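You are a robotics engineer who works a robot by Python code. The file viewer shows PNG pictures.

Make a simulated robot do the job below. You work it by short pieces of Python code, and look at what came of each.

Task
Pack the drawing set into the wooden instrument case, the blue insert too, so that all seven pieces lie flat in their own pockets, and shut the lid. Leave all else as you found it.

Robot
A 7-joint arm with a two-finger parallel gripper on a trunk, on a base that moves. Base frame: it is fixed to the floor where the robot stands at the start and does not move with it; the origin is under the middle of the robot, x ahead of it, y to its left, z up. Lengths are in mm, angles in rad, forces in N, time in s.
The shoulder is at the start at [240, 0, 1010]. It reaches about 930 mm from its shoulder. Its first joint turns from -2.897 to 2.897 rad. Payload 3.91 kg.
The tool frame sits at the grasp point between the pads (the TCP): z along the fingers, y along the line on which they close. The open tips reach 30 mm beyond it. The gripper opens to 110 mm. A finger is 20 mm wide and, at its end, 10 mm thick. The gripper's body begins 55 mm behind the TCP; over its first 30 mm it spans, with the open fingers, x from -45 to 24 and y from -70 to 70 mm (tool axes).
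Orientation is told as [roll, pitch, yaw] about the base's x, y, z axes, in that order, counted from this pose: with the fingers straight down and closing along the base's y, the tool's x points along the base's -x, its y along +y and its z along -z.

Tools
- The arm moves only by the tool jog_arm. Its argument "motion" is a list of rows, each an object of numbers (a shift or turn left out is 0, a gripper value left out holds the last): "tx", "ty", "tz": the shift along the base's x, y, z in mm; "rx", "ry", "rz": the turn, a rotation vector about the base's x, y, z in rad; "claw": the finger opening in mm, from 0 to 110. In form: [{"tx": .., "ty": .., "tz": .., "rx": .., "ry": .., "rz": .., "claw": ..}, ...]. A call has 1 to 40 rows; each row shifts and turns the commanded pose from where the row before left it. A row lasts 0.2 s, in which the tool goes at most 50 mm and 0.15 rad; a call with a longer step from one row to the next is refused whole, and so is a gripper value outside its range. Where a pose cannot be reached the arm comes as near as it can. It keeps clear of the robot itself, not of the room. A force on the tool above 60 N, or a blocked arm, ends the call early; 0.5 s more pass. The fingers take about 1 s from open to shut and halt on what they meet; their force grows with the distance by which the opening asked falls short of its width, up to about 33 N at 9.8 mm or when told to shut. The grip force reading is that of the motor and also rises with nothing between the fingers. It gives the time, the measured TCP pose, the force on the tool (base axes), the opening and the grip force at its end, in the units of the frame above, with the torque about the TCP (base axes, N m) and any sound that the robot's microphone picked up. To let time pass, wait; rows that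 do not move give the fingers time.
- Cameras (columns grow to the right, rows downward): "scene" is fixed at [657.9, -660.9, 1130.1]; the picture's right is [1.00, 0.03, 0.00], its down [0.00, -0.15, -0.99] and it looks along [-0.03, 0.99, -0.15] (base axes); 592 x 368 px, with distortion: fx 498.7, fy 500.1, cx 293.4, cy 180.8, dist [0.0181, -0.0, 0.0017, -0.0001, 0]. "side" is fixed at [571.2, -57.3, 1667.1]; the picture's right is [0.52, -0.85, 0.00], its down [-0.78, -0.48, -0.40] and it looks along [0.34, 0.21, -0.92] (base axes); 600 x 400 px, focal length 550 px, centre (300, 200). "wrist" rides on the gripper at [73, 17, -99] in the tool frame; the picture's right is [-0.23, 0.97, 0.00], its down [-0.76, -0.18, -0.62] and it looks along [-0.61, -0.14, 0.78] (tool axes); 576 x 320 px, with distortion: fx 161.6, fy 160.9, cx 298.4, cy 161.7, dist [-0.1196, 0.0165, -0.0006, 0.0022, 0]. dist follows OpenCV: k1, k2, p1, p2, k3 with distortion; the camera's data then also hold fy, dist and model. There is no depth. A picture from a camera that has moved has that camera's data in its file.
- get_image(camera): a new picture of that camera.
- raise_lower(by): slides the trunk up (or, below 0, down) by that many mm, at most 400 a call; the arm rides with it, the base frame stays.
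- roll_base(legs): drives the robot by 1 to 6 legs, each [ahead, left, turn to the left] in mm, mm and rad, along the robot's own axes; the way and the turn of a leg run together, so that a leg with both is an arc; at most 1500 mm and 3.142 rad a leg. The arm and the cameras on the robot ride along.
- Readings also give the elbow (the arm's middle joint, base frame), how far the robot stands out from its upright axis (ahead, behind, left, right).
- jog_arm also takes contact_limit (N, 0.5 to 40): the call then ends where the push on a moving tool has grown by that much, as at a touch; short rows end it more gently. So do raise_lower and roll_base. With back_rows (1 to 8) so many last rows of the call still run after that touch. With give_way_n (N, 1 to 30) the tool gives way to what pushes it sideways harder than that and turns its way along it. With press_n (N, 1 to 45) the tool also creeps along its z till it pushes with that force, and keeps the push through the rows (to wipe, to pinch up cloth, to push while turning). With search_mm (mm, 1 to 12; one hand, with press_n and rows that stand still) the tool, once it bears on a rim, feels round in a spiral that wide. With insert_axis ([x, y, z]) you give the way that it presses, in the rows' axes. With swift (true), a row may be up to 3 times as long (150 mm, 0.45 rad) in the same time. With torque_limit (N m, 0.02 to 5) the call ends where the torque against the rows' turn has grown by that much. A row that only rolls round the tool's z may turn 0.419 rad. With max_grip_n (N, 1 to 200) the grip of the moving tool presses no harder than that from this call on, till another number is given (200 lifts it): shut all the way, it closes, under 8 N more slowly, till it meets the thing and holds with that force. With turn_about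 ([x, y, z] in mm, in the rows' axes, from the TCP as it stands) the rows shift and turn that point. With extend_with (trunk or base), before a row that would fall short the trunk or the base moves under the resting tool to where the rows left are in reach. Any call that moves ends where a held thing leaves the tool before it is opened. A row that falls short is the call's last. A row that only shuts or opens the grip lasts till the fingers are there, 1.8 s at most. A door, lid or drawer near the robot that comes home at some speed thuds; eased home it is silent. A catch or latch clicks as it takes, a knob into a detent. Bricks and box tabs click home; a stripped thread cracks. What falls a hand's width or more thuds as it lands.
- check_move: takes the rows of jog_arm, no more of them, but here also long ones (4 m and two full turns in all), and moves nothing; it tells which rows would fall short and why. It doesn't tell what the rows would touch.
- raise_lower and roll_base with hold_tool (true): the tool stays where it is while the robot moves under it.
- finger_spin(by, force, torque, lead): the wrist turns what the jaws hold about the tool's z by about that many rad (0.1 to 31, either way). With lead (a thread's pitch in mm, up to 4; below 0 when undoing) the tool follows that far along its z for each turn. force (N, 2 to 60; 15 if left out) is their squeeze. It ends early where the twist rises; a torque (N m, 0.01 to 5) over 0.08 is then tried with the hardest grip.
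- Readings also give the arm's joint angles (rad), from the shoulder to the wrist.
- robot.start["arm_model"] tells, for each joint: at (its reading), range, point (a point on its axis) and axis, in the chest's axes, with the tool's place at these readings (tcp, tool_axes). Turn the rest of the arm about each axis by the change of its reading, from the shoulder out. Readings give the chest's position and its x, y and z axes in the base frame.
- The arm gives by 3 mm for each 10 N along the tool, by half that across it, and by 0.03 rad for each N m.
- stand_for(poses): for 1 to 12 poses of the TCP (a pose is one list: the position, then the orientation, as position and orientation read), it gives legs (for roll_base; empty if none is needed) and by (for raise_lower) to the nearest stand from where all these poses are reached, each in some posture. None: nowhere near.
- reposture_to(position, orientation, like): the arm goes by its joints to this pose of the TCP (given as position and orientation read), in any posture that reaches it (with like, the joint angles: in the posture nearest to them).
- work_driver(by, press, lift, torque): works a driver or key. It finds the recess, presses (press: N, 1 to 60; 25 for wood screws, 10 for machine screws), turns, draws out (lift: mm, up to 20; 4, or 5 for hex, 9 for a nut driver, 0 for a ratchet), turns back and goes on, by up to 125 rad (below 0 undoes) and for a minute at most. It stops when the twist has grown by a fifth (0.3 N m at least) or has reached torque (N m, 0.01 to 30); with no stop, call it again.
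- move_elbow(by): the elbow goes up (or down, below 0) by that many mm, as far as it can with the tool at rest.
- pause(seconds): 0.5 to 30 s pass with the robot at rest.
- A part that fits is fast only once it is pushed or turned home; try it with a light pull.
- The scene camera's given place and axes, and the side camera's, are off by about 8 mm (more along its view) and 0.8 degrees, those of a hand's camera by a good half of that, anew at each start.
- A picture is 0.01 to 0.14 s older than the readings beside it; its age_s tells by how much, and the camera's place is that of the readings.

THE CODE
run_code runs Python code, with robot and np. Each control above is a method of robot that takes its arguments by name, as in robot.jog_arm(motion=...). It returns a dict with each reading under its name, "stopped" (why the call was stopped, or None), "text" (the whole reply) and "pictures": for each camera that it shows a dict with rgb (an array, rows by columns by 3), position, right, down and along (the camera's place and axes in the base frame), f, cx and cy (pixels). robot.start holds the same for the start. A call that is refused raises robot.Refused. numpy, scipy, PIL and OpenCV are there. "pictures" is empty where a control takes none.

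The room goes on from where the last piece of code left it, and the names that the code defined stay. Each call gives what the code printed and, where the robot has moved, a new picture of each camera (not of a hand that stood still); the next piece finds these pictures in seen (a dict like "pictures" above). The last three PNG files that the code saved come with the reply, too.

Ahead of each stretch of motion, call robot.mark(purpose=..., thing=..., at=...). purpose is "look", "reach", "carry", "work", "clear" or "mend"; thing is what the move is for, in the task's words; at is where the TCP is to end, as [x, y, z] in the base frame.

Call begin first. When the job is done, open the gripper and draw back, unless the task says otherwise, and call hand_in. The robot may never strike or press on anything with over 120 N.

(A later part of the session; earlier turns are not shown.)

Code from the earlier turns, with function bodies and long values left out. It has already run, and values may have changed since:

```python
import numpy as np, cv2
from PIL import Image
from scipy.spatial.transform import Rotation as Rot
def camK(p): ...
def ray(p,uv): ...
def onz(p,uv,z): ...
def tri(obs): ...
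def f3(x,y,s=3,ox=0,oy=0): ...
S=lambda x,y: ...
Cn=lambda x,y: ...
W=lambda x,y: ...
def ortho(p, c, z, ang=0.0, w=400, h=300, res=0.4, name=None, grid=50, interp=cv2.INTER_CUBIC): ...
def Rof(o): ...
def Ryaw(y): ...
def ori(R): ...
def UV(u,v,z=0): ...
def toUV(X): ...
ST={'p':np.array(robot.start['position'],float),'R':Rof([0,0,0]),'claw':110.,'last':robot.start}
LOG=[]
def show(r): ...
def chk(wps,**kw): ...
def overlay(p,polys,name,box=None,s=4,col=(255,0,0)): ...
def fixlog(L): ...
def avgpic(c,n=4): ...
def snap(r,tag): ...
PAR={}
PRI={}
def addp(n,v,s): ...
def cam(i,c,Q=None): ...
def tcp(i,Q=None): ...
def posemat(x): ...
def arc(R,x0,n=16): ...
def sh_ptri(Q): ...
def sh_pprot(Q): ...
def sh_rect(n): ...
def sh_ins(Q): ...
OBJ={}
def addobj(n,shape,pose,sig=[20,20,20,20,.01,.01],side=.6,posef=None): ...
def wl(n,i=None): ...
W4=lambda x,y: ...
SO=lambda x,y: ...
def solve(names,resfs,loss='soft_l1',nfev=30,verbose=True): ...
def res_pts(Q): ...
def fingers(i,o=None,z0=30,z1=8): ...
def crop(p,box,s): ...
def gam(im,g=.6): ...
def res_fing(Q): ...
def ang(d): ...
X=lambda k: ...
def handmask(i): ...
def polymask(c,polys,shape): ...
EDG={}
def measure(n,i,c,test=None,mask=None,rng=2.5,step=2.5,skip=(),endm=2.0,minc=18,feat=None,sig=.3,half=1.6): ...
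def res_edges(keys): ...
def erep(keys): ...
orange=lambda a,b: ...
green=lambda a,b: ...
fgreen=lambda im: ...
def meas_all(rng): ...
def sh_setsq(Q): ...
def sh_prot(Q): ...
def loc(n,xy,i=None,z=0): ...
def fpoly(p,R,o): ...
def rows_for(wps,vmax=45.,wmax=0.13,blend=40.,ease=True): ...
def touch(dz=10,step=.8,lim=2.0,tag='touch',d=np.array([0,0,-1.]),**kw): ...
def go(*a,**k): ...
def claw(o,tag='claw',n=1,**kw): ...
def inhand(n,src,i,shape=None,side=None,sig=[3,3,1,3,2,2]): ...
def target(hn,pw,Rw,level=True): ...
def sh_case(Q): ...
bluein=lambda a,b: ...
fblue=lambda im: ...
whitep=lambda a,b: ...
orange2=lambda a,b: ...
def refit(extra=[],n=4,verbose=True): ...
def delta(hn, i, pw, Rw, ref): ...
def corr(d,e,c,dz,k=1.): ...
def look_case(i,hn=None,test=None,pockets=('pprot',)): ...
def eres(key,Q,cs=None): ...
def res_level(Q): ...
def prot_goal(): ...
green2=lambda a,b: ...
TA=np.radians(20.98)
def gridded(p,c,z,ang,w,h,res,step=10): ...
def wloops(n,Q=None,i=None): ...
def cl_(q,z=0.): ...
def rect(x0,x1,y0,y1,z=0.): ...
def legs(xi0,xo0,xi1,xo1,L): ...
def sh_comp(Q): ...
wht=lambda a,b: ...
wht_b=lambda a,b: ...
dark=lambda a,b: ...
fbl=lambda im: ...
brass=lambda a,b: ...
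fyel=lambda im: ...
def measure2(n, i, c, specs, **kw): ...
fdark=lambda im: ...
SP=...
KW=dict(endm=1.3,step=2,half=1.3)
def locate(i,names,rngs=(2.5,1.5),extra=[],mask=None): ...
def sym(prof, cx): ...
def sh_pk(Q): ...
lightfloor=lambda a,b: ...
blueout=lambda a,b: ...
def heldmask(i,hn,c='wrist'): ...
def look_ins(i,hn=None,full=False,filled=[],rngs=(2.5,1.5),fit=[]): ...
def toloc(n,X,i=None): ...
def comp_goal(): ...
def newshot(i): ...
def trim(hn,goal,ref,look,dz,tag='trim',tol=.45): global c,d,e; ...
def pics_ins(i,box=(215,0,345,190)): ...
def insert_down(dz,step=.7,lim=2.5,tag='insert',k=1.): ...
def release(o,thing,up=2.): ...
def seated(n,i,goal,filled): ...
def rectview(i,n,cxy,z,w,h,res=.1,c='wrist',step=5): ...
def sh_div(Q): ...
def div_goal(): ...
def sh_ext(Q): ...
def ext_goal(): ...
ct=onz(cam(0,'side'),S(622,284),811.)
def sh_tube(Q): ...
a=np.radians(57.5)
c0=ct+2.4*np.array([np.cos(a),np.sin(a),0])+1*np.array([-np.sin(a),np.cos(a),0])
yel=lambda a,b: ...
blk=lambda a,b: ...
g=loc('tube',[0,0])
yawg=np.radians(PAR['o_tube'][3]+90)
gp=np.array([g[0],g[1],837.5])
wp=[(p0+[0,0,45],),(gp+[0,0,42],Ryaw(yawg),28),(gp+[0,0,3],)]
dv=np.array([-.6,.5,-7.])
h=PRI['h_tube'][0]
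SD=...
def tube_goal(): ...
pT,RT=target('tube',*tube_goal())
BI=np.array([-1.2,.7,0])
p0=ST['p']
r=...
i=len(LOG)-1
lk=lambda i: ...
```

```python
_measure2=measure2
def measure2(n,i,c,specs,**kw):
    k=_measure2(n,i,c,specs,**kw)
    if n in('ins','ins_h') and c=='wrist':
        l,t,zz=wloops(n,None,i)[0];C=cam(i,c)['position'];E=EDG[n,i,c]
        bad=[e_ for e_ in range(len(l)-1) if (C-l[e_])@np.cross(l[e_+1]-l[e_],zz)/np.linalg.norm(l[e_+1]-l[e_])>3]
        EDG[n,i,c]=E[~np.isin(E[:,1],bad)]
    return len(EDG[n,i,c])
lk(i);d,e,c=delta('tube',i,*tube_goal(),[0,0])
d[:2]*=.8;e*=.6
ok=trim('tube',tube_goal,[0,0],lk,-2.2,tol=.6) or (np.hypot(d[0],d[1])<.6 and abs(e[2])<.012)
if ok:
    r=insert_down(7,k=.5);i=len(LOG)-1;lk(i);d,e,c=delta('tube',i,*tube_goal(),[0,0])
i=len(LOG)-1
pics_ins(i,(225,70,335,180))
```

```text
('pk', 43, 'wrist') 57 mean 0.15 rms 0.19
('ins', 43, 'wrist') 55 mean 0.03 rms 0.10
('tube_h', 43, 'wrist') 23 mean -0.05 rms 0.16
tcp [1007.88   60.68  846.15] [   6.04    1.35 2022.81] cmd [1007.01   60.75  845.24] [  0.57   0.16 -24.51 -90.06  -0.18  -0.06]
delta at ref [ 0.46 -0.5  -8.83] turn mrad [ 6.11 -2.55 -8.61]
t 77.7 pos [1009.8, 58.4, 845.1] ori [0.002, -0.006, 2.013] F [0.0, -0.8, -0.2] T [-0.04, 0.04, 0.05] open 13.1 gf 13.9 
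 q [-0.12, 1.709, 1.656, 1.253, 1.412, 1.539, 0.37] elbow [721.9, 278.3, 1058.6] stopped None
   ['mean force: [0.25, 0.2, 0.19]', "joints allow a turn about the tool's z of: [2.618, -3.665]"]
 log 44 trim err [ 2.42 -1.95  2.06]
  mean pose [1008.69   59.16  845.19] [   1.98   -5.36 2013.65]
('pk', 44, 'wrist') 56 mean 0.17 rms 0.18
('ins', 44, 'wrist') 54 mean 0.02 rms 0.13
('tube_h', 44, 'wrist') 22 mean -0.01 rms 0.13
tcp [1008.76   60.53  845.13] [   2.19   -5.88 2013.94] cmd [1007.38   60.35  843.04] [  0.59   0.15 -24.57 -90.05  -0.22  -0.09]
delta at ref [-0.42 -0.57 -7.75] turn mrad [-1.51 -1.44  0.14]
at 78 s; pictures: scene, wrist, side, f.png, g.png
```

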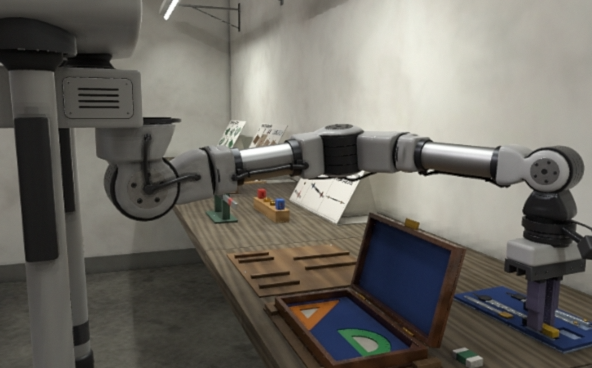

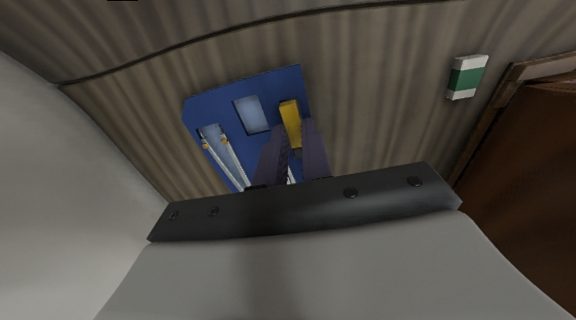

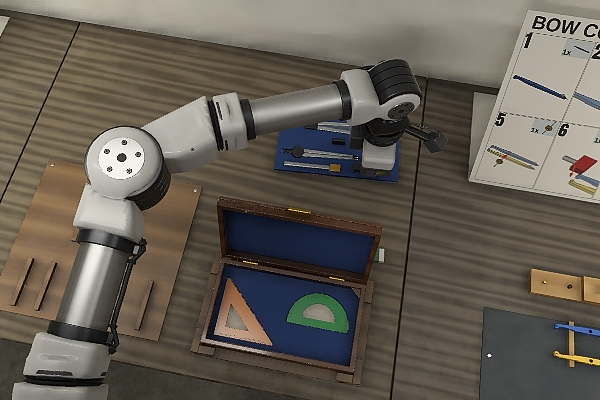

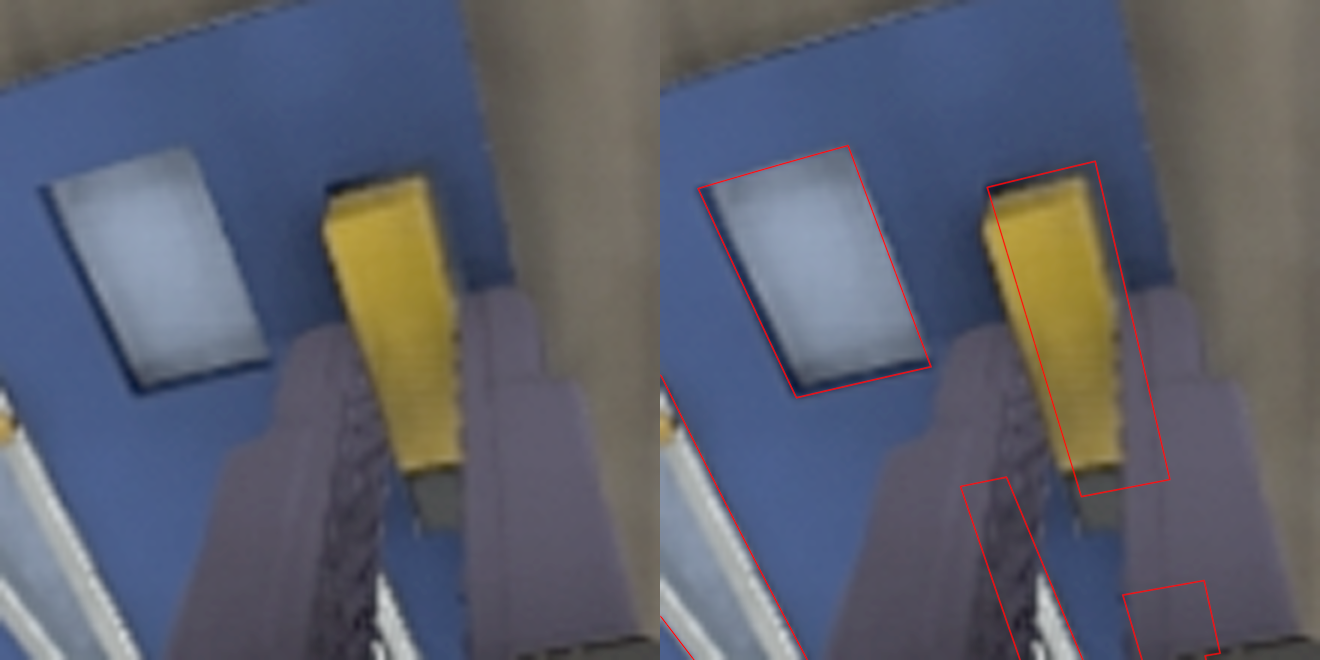

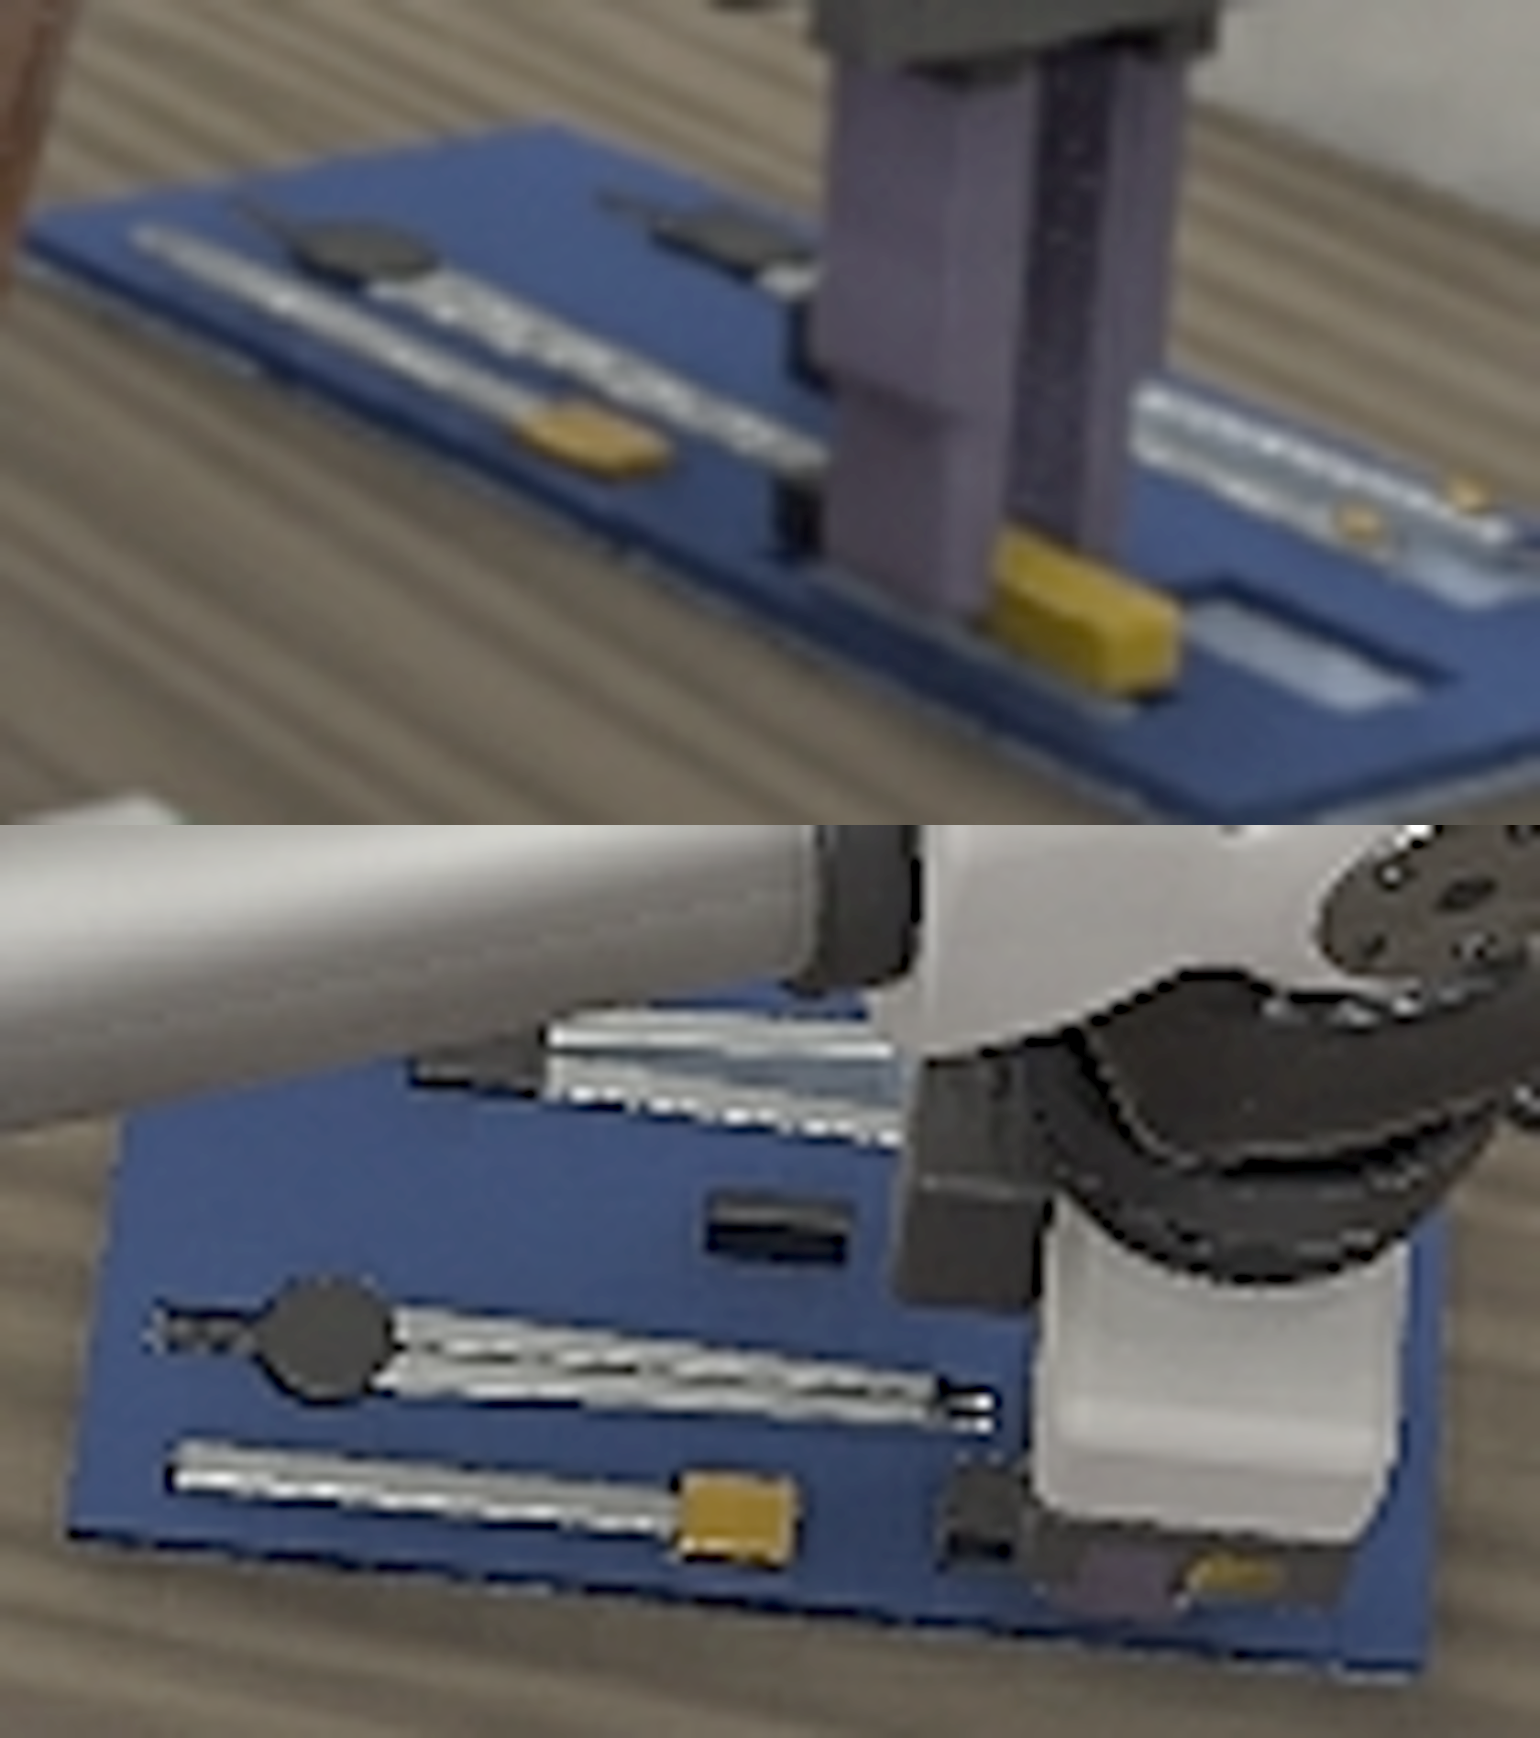

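```python
r=insert_down(6.3,k=.5);i=len(LOG)-1;lk(i);d,e,c=delta('tube',i,*tube_goal(),[0,0])
pics_ins(i,(225,70,335,180))
```

```text
t 80.0 pos [1009.1, 59.3, 838.4] ori [0.002, -0.006, 2.013] F [1.0, -1.5, 0.2] T [-0.03, -0.03, -0.01] open 13.1 gf 14.2 
 q [-0.12, 1.702, 1.663, 1.26, 1.419, 1.529, 0.365] elbow [725.8, 282.3, 1056.6] stopped None
   ["joints allow a turn about the tool's z of: [2.618, -3.665]"]
 log 45 insert [1007.7    59.34  838.57]
('pk', 45, 'wrist') 52 mean 0.17 rms 0.17
('ins', 45, 'wrist') 52 mean 0.03 rms 0.15
('tube_h', 45, 'wrist') 23 mean 0.00 rms 0.13
tcp [1008.82   59.5   838.7 ] [   2.18   -5.39 2013.98] cmd [1007.16   60.06  836.74] [  0.6    0.16 -24.59 -90.05  -0.28  -0.12]
delta at ref [-0.49  0.47 -1.29] turn mrad [-0.42 -0.4  -0.  ]
at 80 s; pictures: scene, wrist, side, f.png, g.png
```

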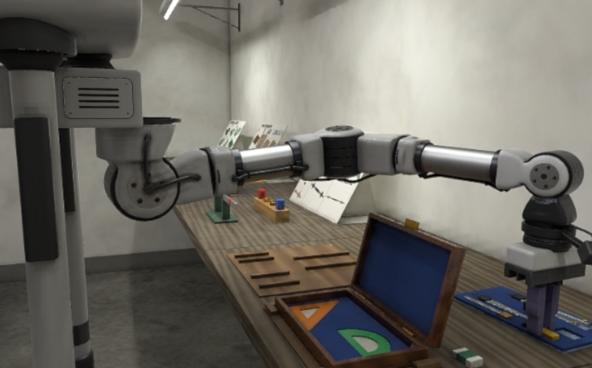

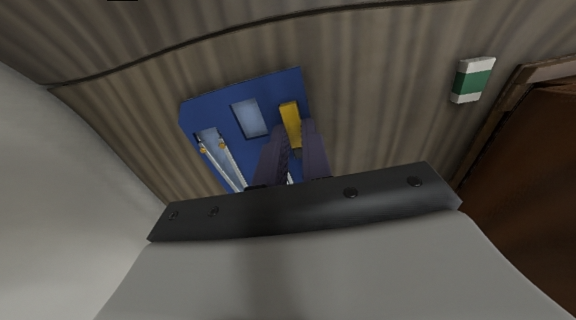

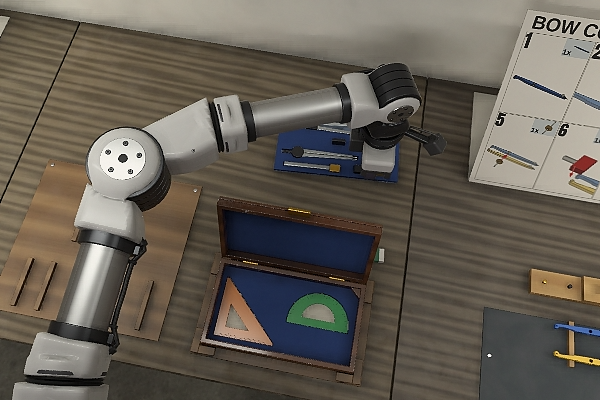

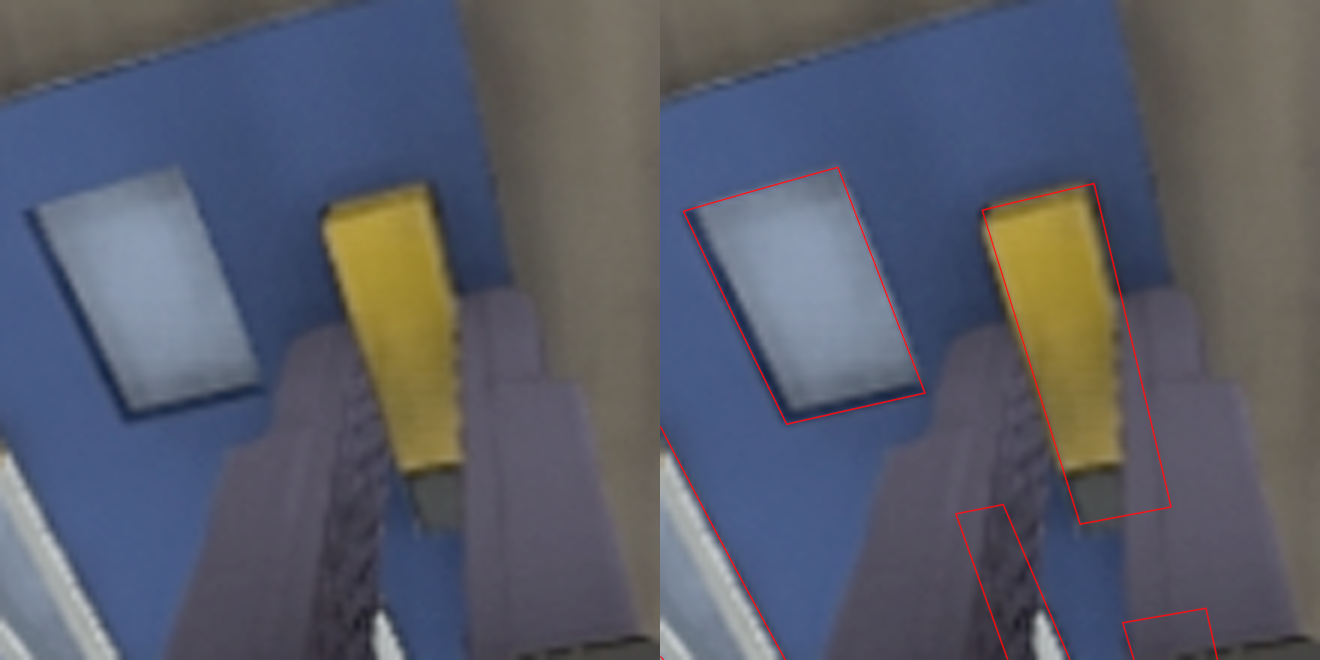

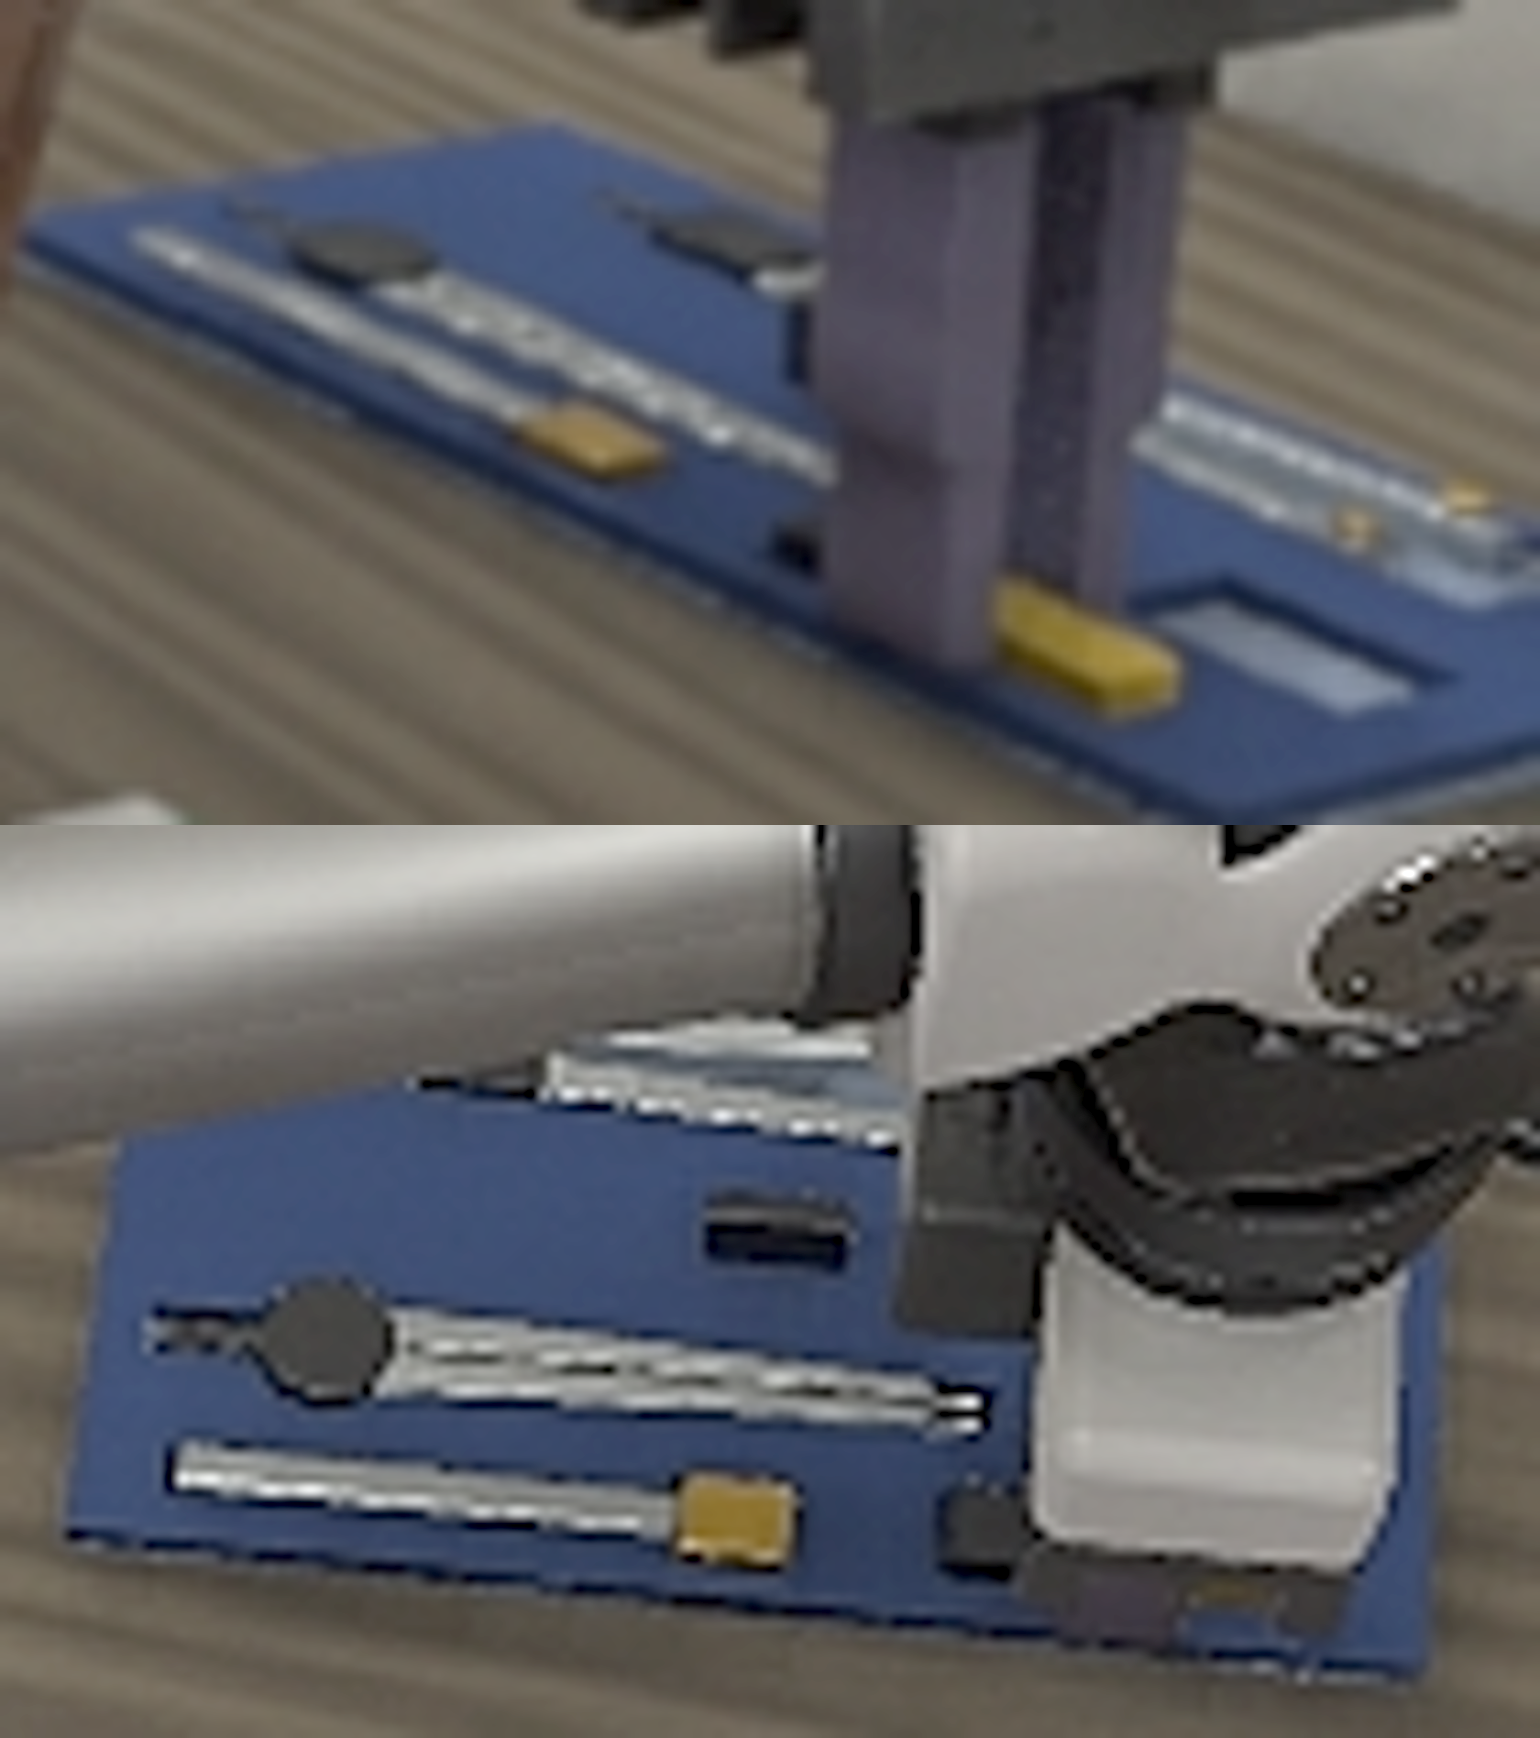

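```python
i=release(20,'lead tube',1.5)
look_ins(i,filled=[0,1,2,3])
Image.fromarray(np.vstack([np.hstack([rectview(k,'ins',(6,0),z,44,34,res=.11) for k in(25,31,37)]+[rectview(0,'ins',(6,0),z,44,34,res=.11,c='side')]) for z in(0,14)])).save('f.png')
ce=UV(812,-328,811)
Image.fromarray(np.vstack([np.hstack([gridded(cam(k,c),ce,811,TA,70,60,.13) for k,c in row]) for row in([(0,'side'),(45,'wrist'),(43,'wrist')],[(0,'scene'),(15,'wrist'),(18,'wrist')])])).save('g.png')
Image.fromarray(np.vstack([gam(crop(LOG[i]['pics']['scene'],(452,275,592,350),11),.7),gam(crop(LOG[i]['pics']['wrist'],(200,80,340,160),11),.7)])).save('h.png')
```

```text
t 80.9 pos [1008.9, 60.2, 839.5] ori [0.002, -0.006, 2.013] F [0.8, -0.1, 0.1] T [0.01, 0.02, 0.02] open 20.1 gf 0.1 
 q [-0.119, 1.702, 1.662, 1.255, 1.417, 1.531, 0.368] elbow [723.7, 284.0, 1052.8] stopped None
   ['mean force: [-0.14, 0.02, 0.22]', "joints allow a turn about the tool's z of: [2.618, -3.665]"]
('pk', 46, 'wrist') 43 mean 0.15 rms 0.17
('ins', 46, 'wrist') 53 mean 0.02 rms 0.14
tcp [1009.46   59.37  839.56] [   2.22   -5.43 2014.61] cmd [1007.16   60.06  838.24] None
at 81 s; pictures: scene, wrist, side, f.png, g.png, h.png
```

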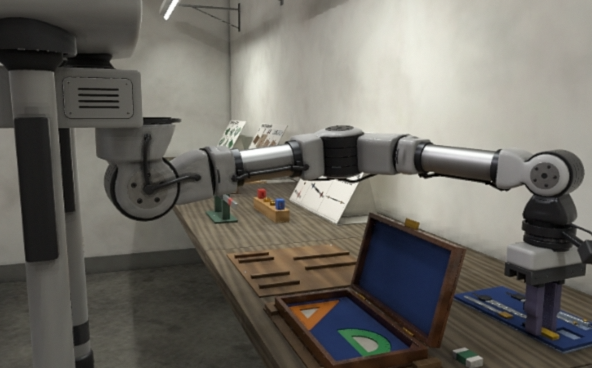

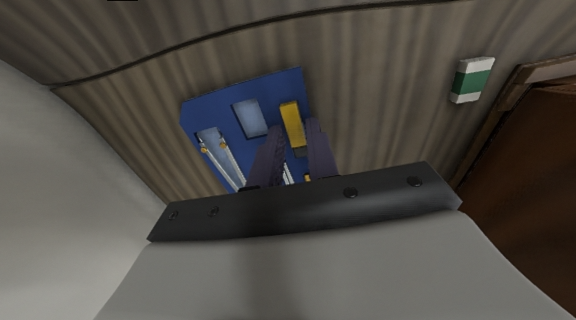

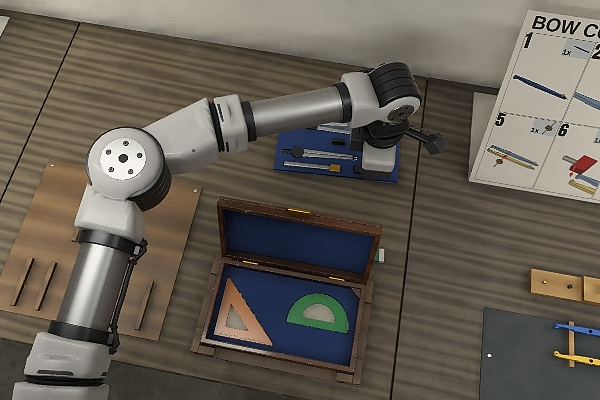

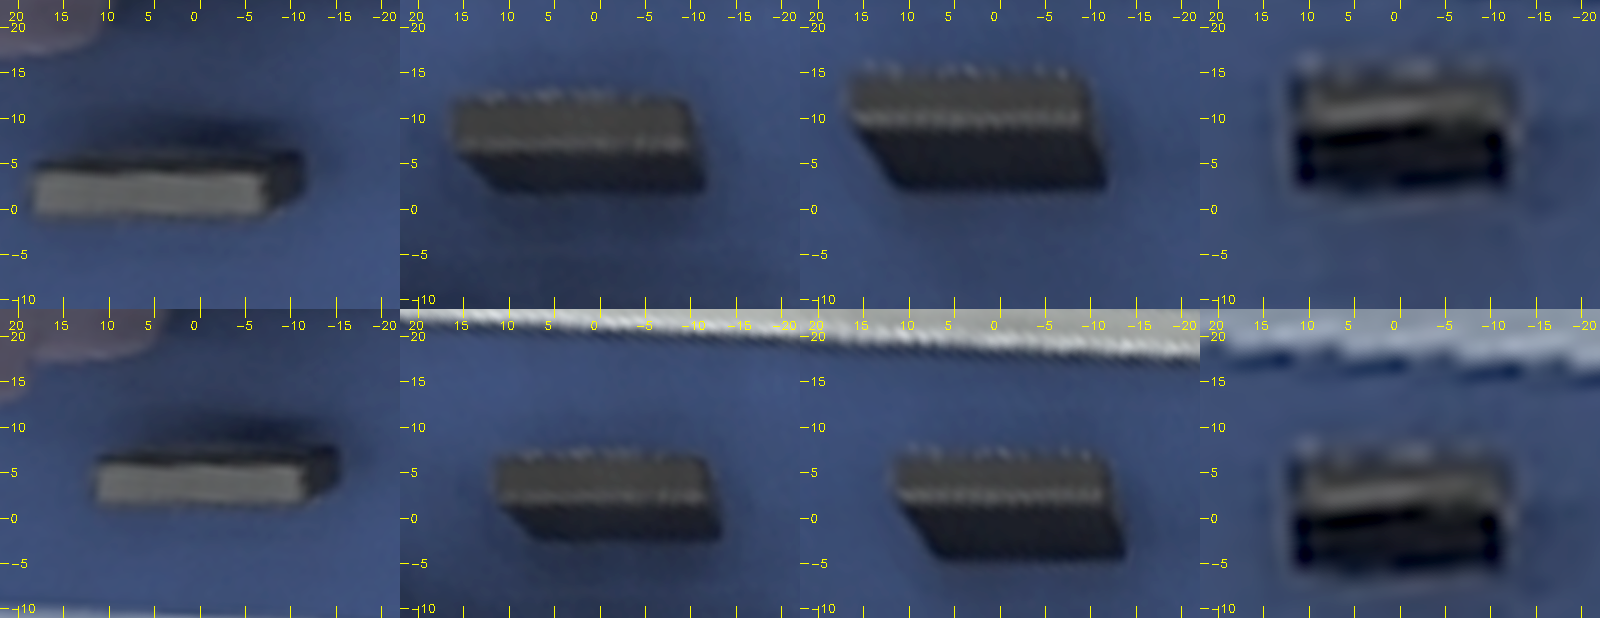

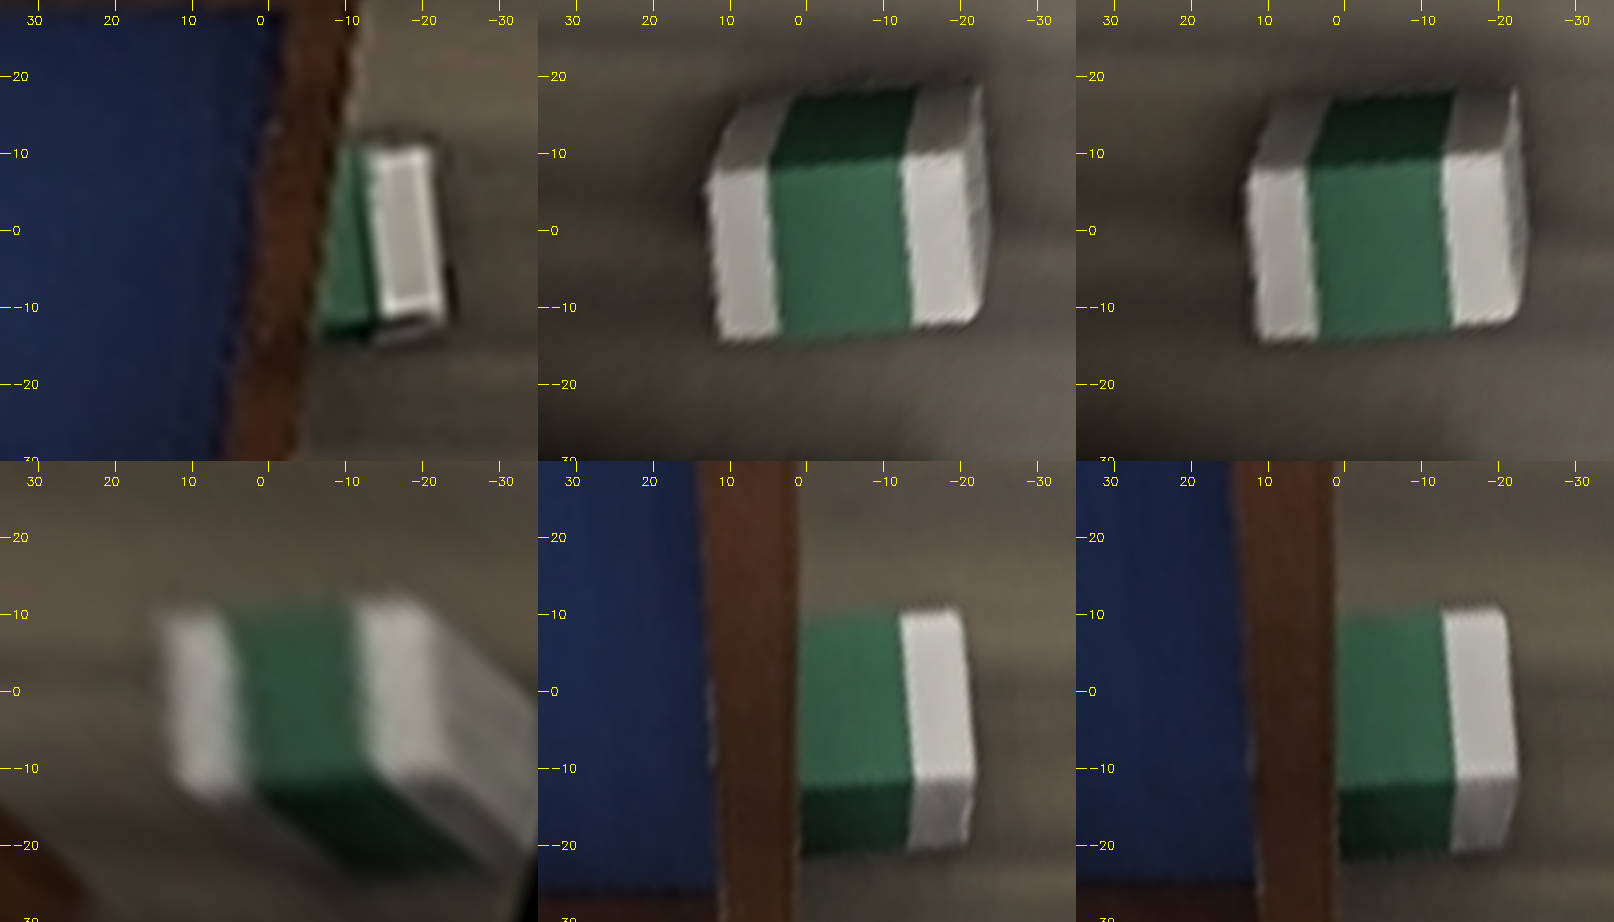

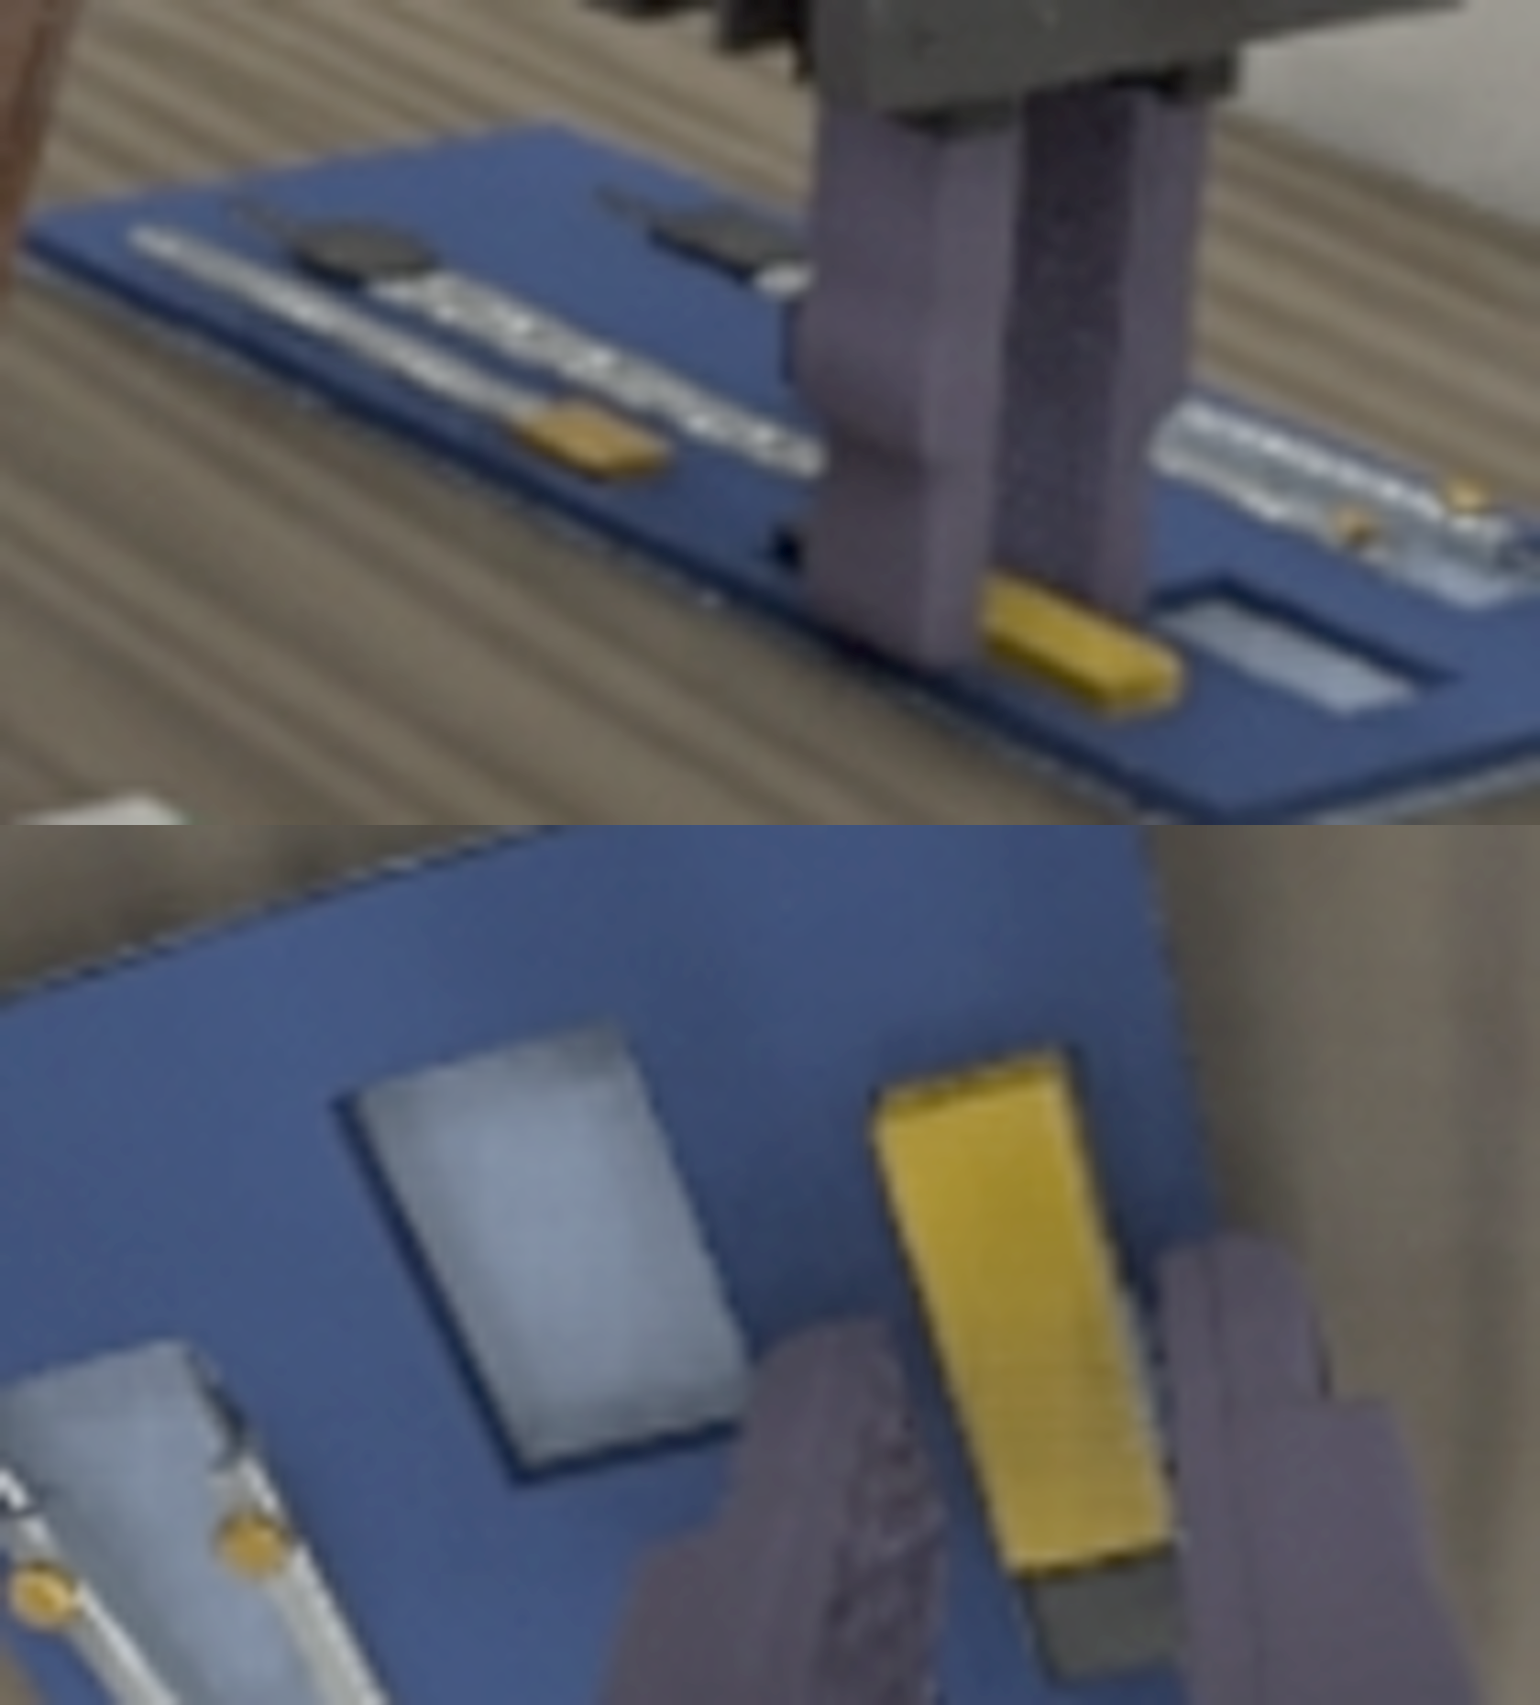

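```python
def seated2(n,views,goal,sig=[2,2,3,2,3,3],loops=None):
    pw,Rw=goal();nm=n+'_s'
    for k in [k for k in EDG if k[0]==nm]: del EDG[k]
    addobj(nm,OBJ[n]['shape'],[*pw,np.degrees(Rot.from_matrix(Rw).as_euler('ZXY')[0]),0,0],sig,side=OBJ[n]['side'])
    for rng in(2.,1.3):
        for i,c in views: measure2(nm,i,c,loops or SP[n],rng=rng,sig=.3 if c=='wrist' else .45,**KW)
        ks=[k for k in EDG if k[0]==nm];SD=solve(['o_'+nm],[res_edges(ks)],verbose=False)
    p,R=posemat(PAR['o_'+nm]);print('seated',n,'offset',(p-pw)@Rw,'turn deg',np.degrees(Rot.from_matrix(Rw.T@R).as_rotvec()),'sd',SD['o_'+nm],[len(EDG[k]) for k in ks])
    for k in ks: del EDG[k]
seated2('tube',[(45,'wrist')],tube_goal,[2,2,3,2,.01,.01]);seated2('tube',[(46,'wrist')],tube_goal,[2,2,3,2,.01,.01])
seated2('tube',[(45,'wrist'),(45,'scene')],tube_goal,[2,2,3,2,3,.01]);seated2('tube',[(46,'wrist'),(46,'scene')],tube_goal,[2,2,3,2,3,.01])
seated2('div',[(34,'wrist'),(37,'wrist'),(39,'wrist'),(40,'wrist'),(36,'side')],div_goal,[2,2,3,2,3,.3])
seated2('comp',[(27,'wrist'),(34,'wrist'),(37,'wrist'),(36,'side')],comp_goal)
seated2('ext',[(40,'wrist'),(41,'side'),(41,'scene')],ext_goal,[2,2,3,2,3,.3])
a=gam(crop(LOG[45]['pics']['scene'],(515,315,570,345),22),.7);b=gam(crop(LOG[46]['pics']['scene'],(515,315,570,345),22),.7)
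Image.fromarray(np.vstack([a,b])).save('f.png')
```

```text
seated tube offset [ 0.1  -0.5   0.99] turn deg [0.   0.   0.44] sd [0.29 0.26 0.6  0.84 0.01 0.01] [23]
seated tube offset [ 0.63 -0.5   0.46] turn deg [ 0.    0.   -0.05] sd [0.08 0.23 0.5  0.27 0.01 0.01] [41]
seated tube offset [ 0.17 -0.41  0.79] turn deg [0.13 0.   0.36] sd [0.27 0.19 0.23 0.81 0.54 0.01] [23, 14]
seated tube offset [ 0.65 -0.51  0.41] turn deg [-0.34  0.   -0.12] sd [0.08 0.12 0.21 0.29 0.45 0.01] [40, 16]
seated div offset [-0.54  0.32 -0.86] turn deg [-0.24  0.63  0.28] sd [0.08 0.07 0.28 0.09 0.29 0.28] [94, 65, 65, 62, 41]
seated comp offset [-0.78 -0.33 -0.25] turn deg [ 0.15 -0.18  0.14] sd [0.04 0.05 0.08 0.04 0.07 0.13] [266, 287, 262, 78]
seated ext offset [-0.88 -0.79 -0.95] turn deg [ 0.97 -0.01  0.59] sd [0.21 0.33 0.37 0.29 0.65 0.3 ] [18, 57, 21]
at 81 s; pictures: f.png
```

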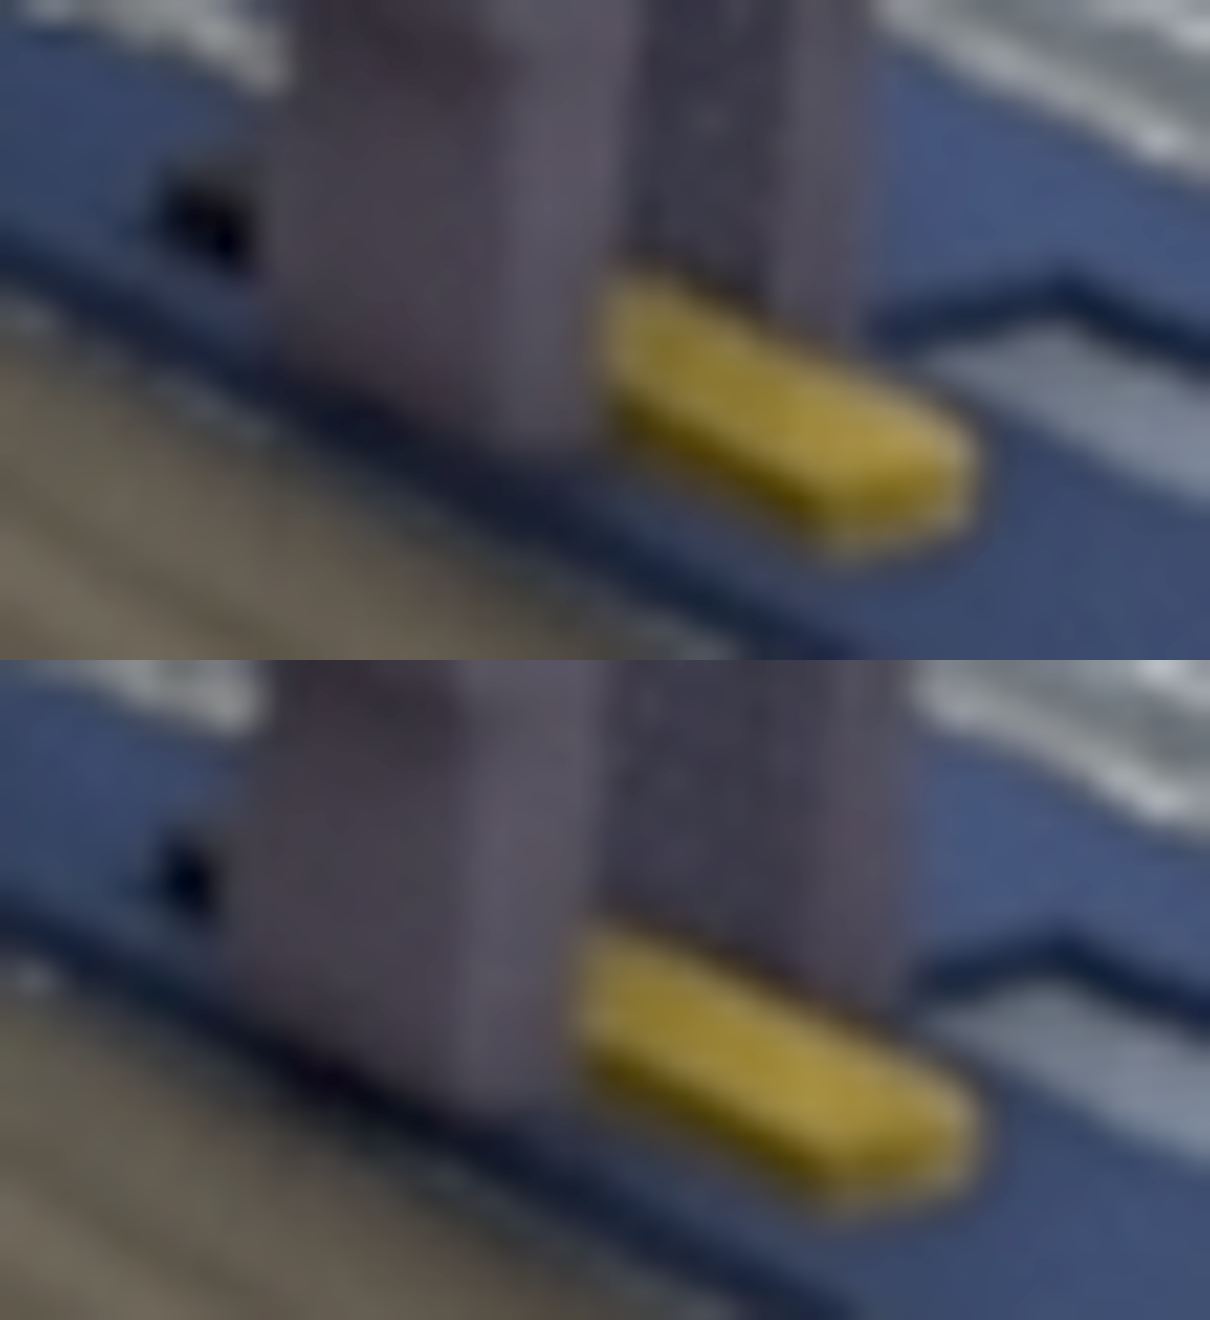

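```python
g=loc('ins',[4.3,0],z=3);yawg=np.radians(PAR['o_ins'][3]+90);gp=g+[0,0,30]+np.array([-1.2,.7,-.8]);print(gp,toUV(gp))
robot.mark(purpose='reach',thing='blue insert',at=gp.round(1).tolist())
p0=ST['p']
r=go([(p0+[0,0,28],),(gp+[0,0,26],Ryaw(yawg),14),(gp,)],'at handle',vmax=25,blend=12,extra=[{},{}])
i=len(LOG)-1
look_ins(i,filled=[0,1,2,3])
print('tcp in insert',toloc('ins',tcp(i)[0]))
hd=[np.array([loc('ins',[x,y],z=14) for x,y in[(1.8,-11.5),(6.8,-11.5),(6.8,11.5),(1.8,11.5),(1.8,-11.5)]])]
Image.fromarray(gam(overlay(cam(i,'wrist'),wl('pk')+wl('ins')+hd+fingers(i),None,(170,0,400,190),7),.7)).save('f.png')
```

```text
[1025.54  134.14  841.01] [1005.58 -241.94  841.01]
t 82.6 pos [1027.1, 134.3, 841.4] ori [0.001, -0.007, 2.013] F [-0.4, -0.6, 0.3] T [0.03, -0.01, 0.01] open 14.1 gf 0.1 
 q [-0.204, 1.7, 1.662, 1.183, 1.421, 1.541, 0.525] elbow [710.7, 309.7, 1054.5] stopped None
   ['mean force: [-0.31, 0.29, -0.08]', "joints allow a turn about the tool's z of: [2.443, -3.491]"]
 log 47 at handle err [1.56 0.16 0.39]
  mean pose [1026.38  134.14  841.4 ] [   0.49   -5.69 2013.67]
('pk', 47, 'wrist') 59 mean -0.05 rms 0.18
('ins', 47, 'wrist') 146 mean -0.00 rms 0.14
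tcp [1027.82  134.22  842.5 ] [  -2.66   -5.67 2014.39] cmd [1025.54  134.14  841.01] None
tcp in insert [ 5.61  0.24 33.69]
at 83 s; pictures: scene, wrist, side, f.png
```

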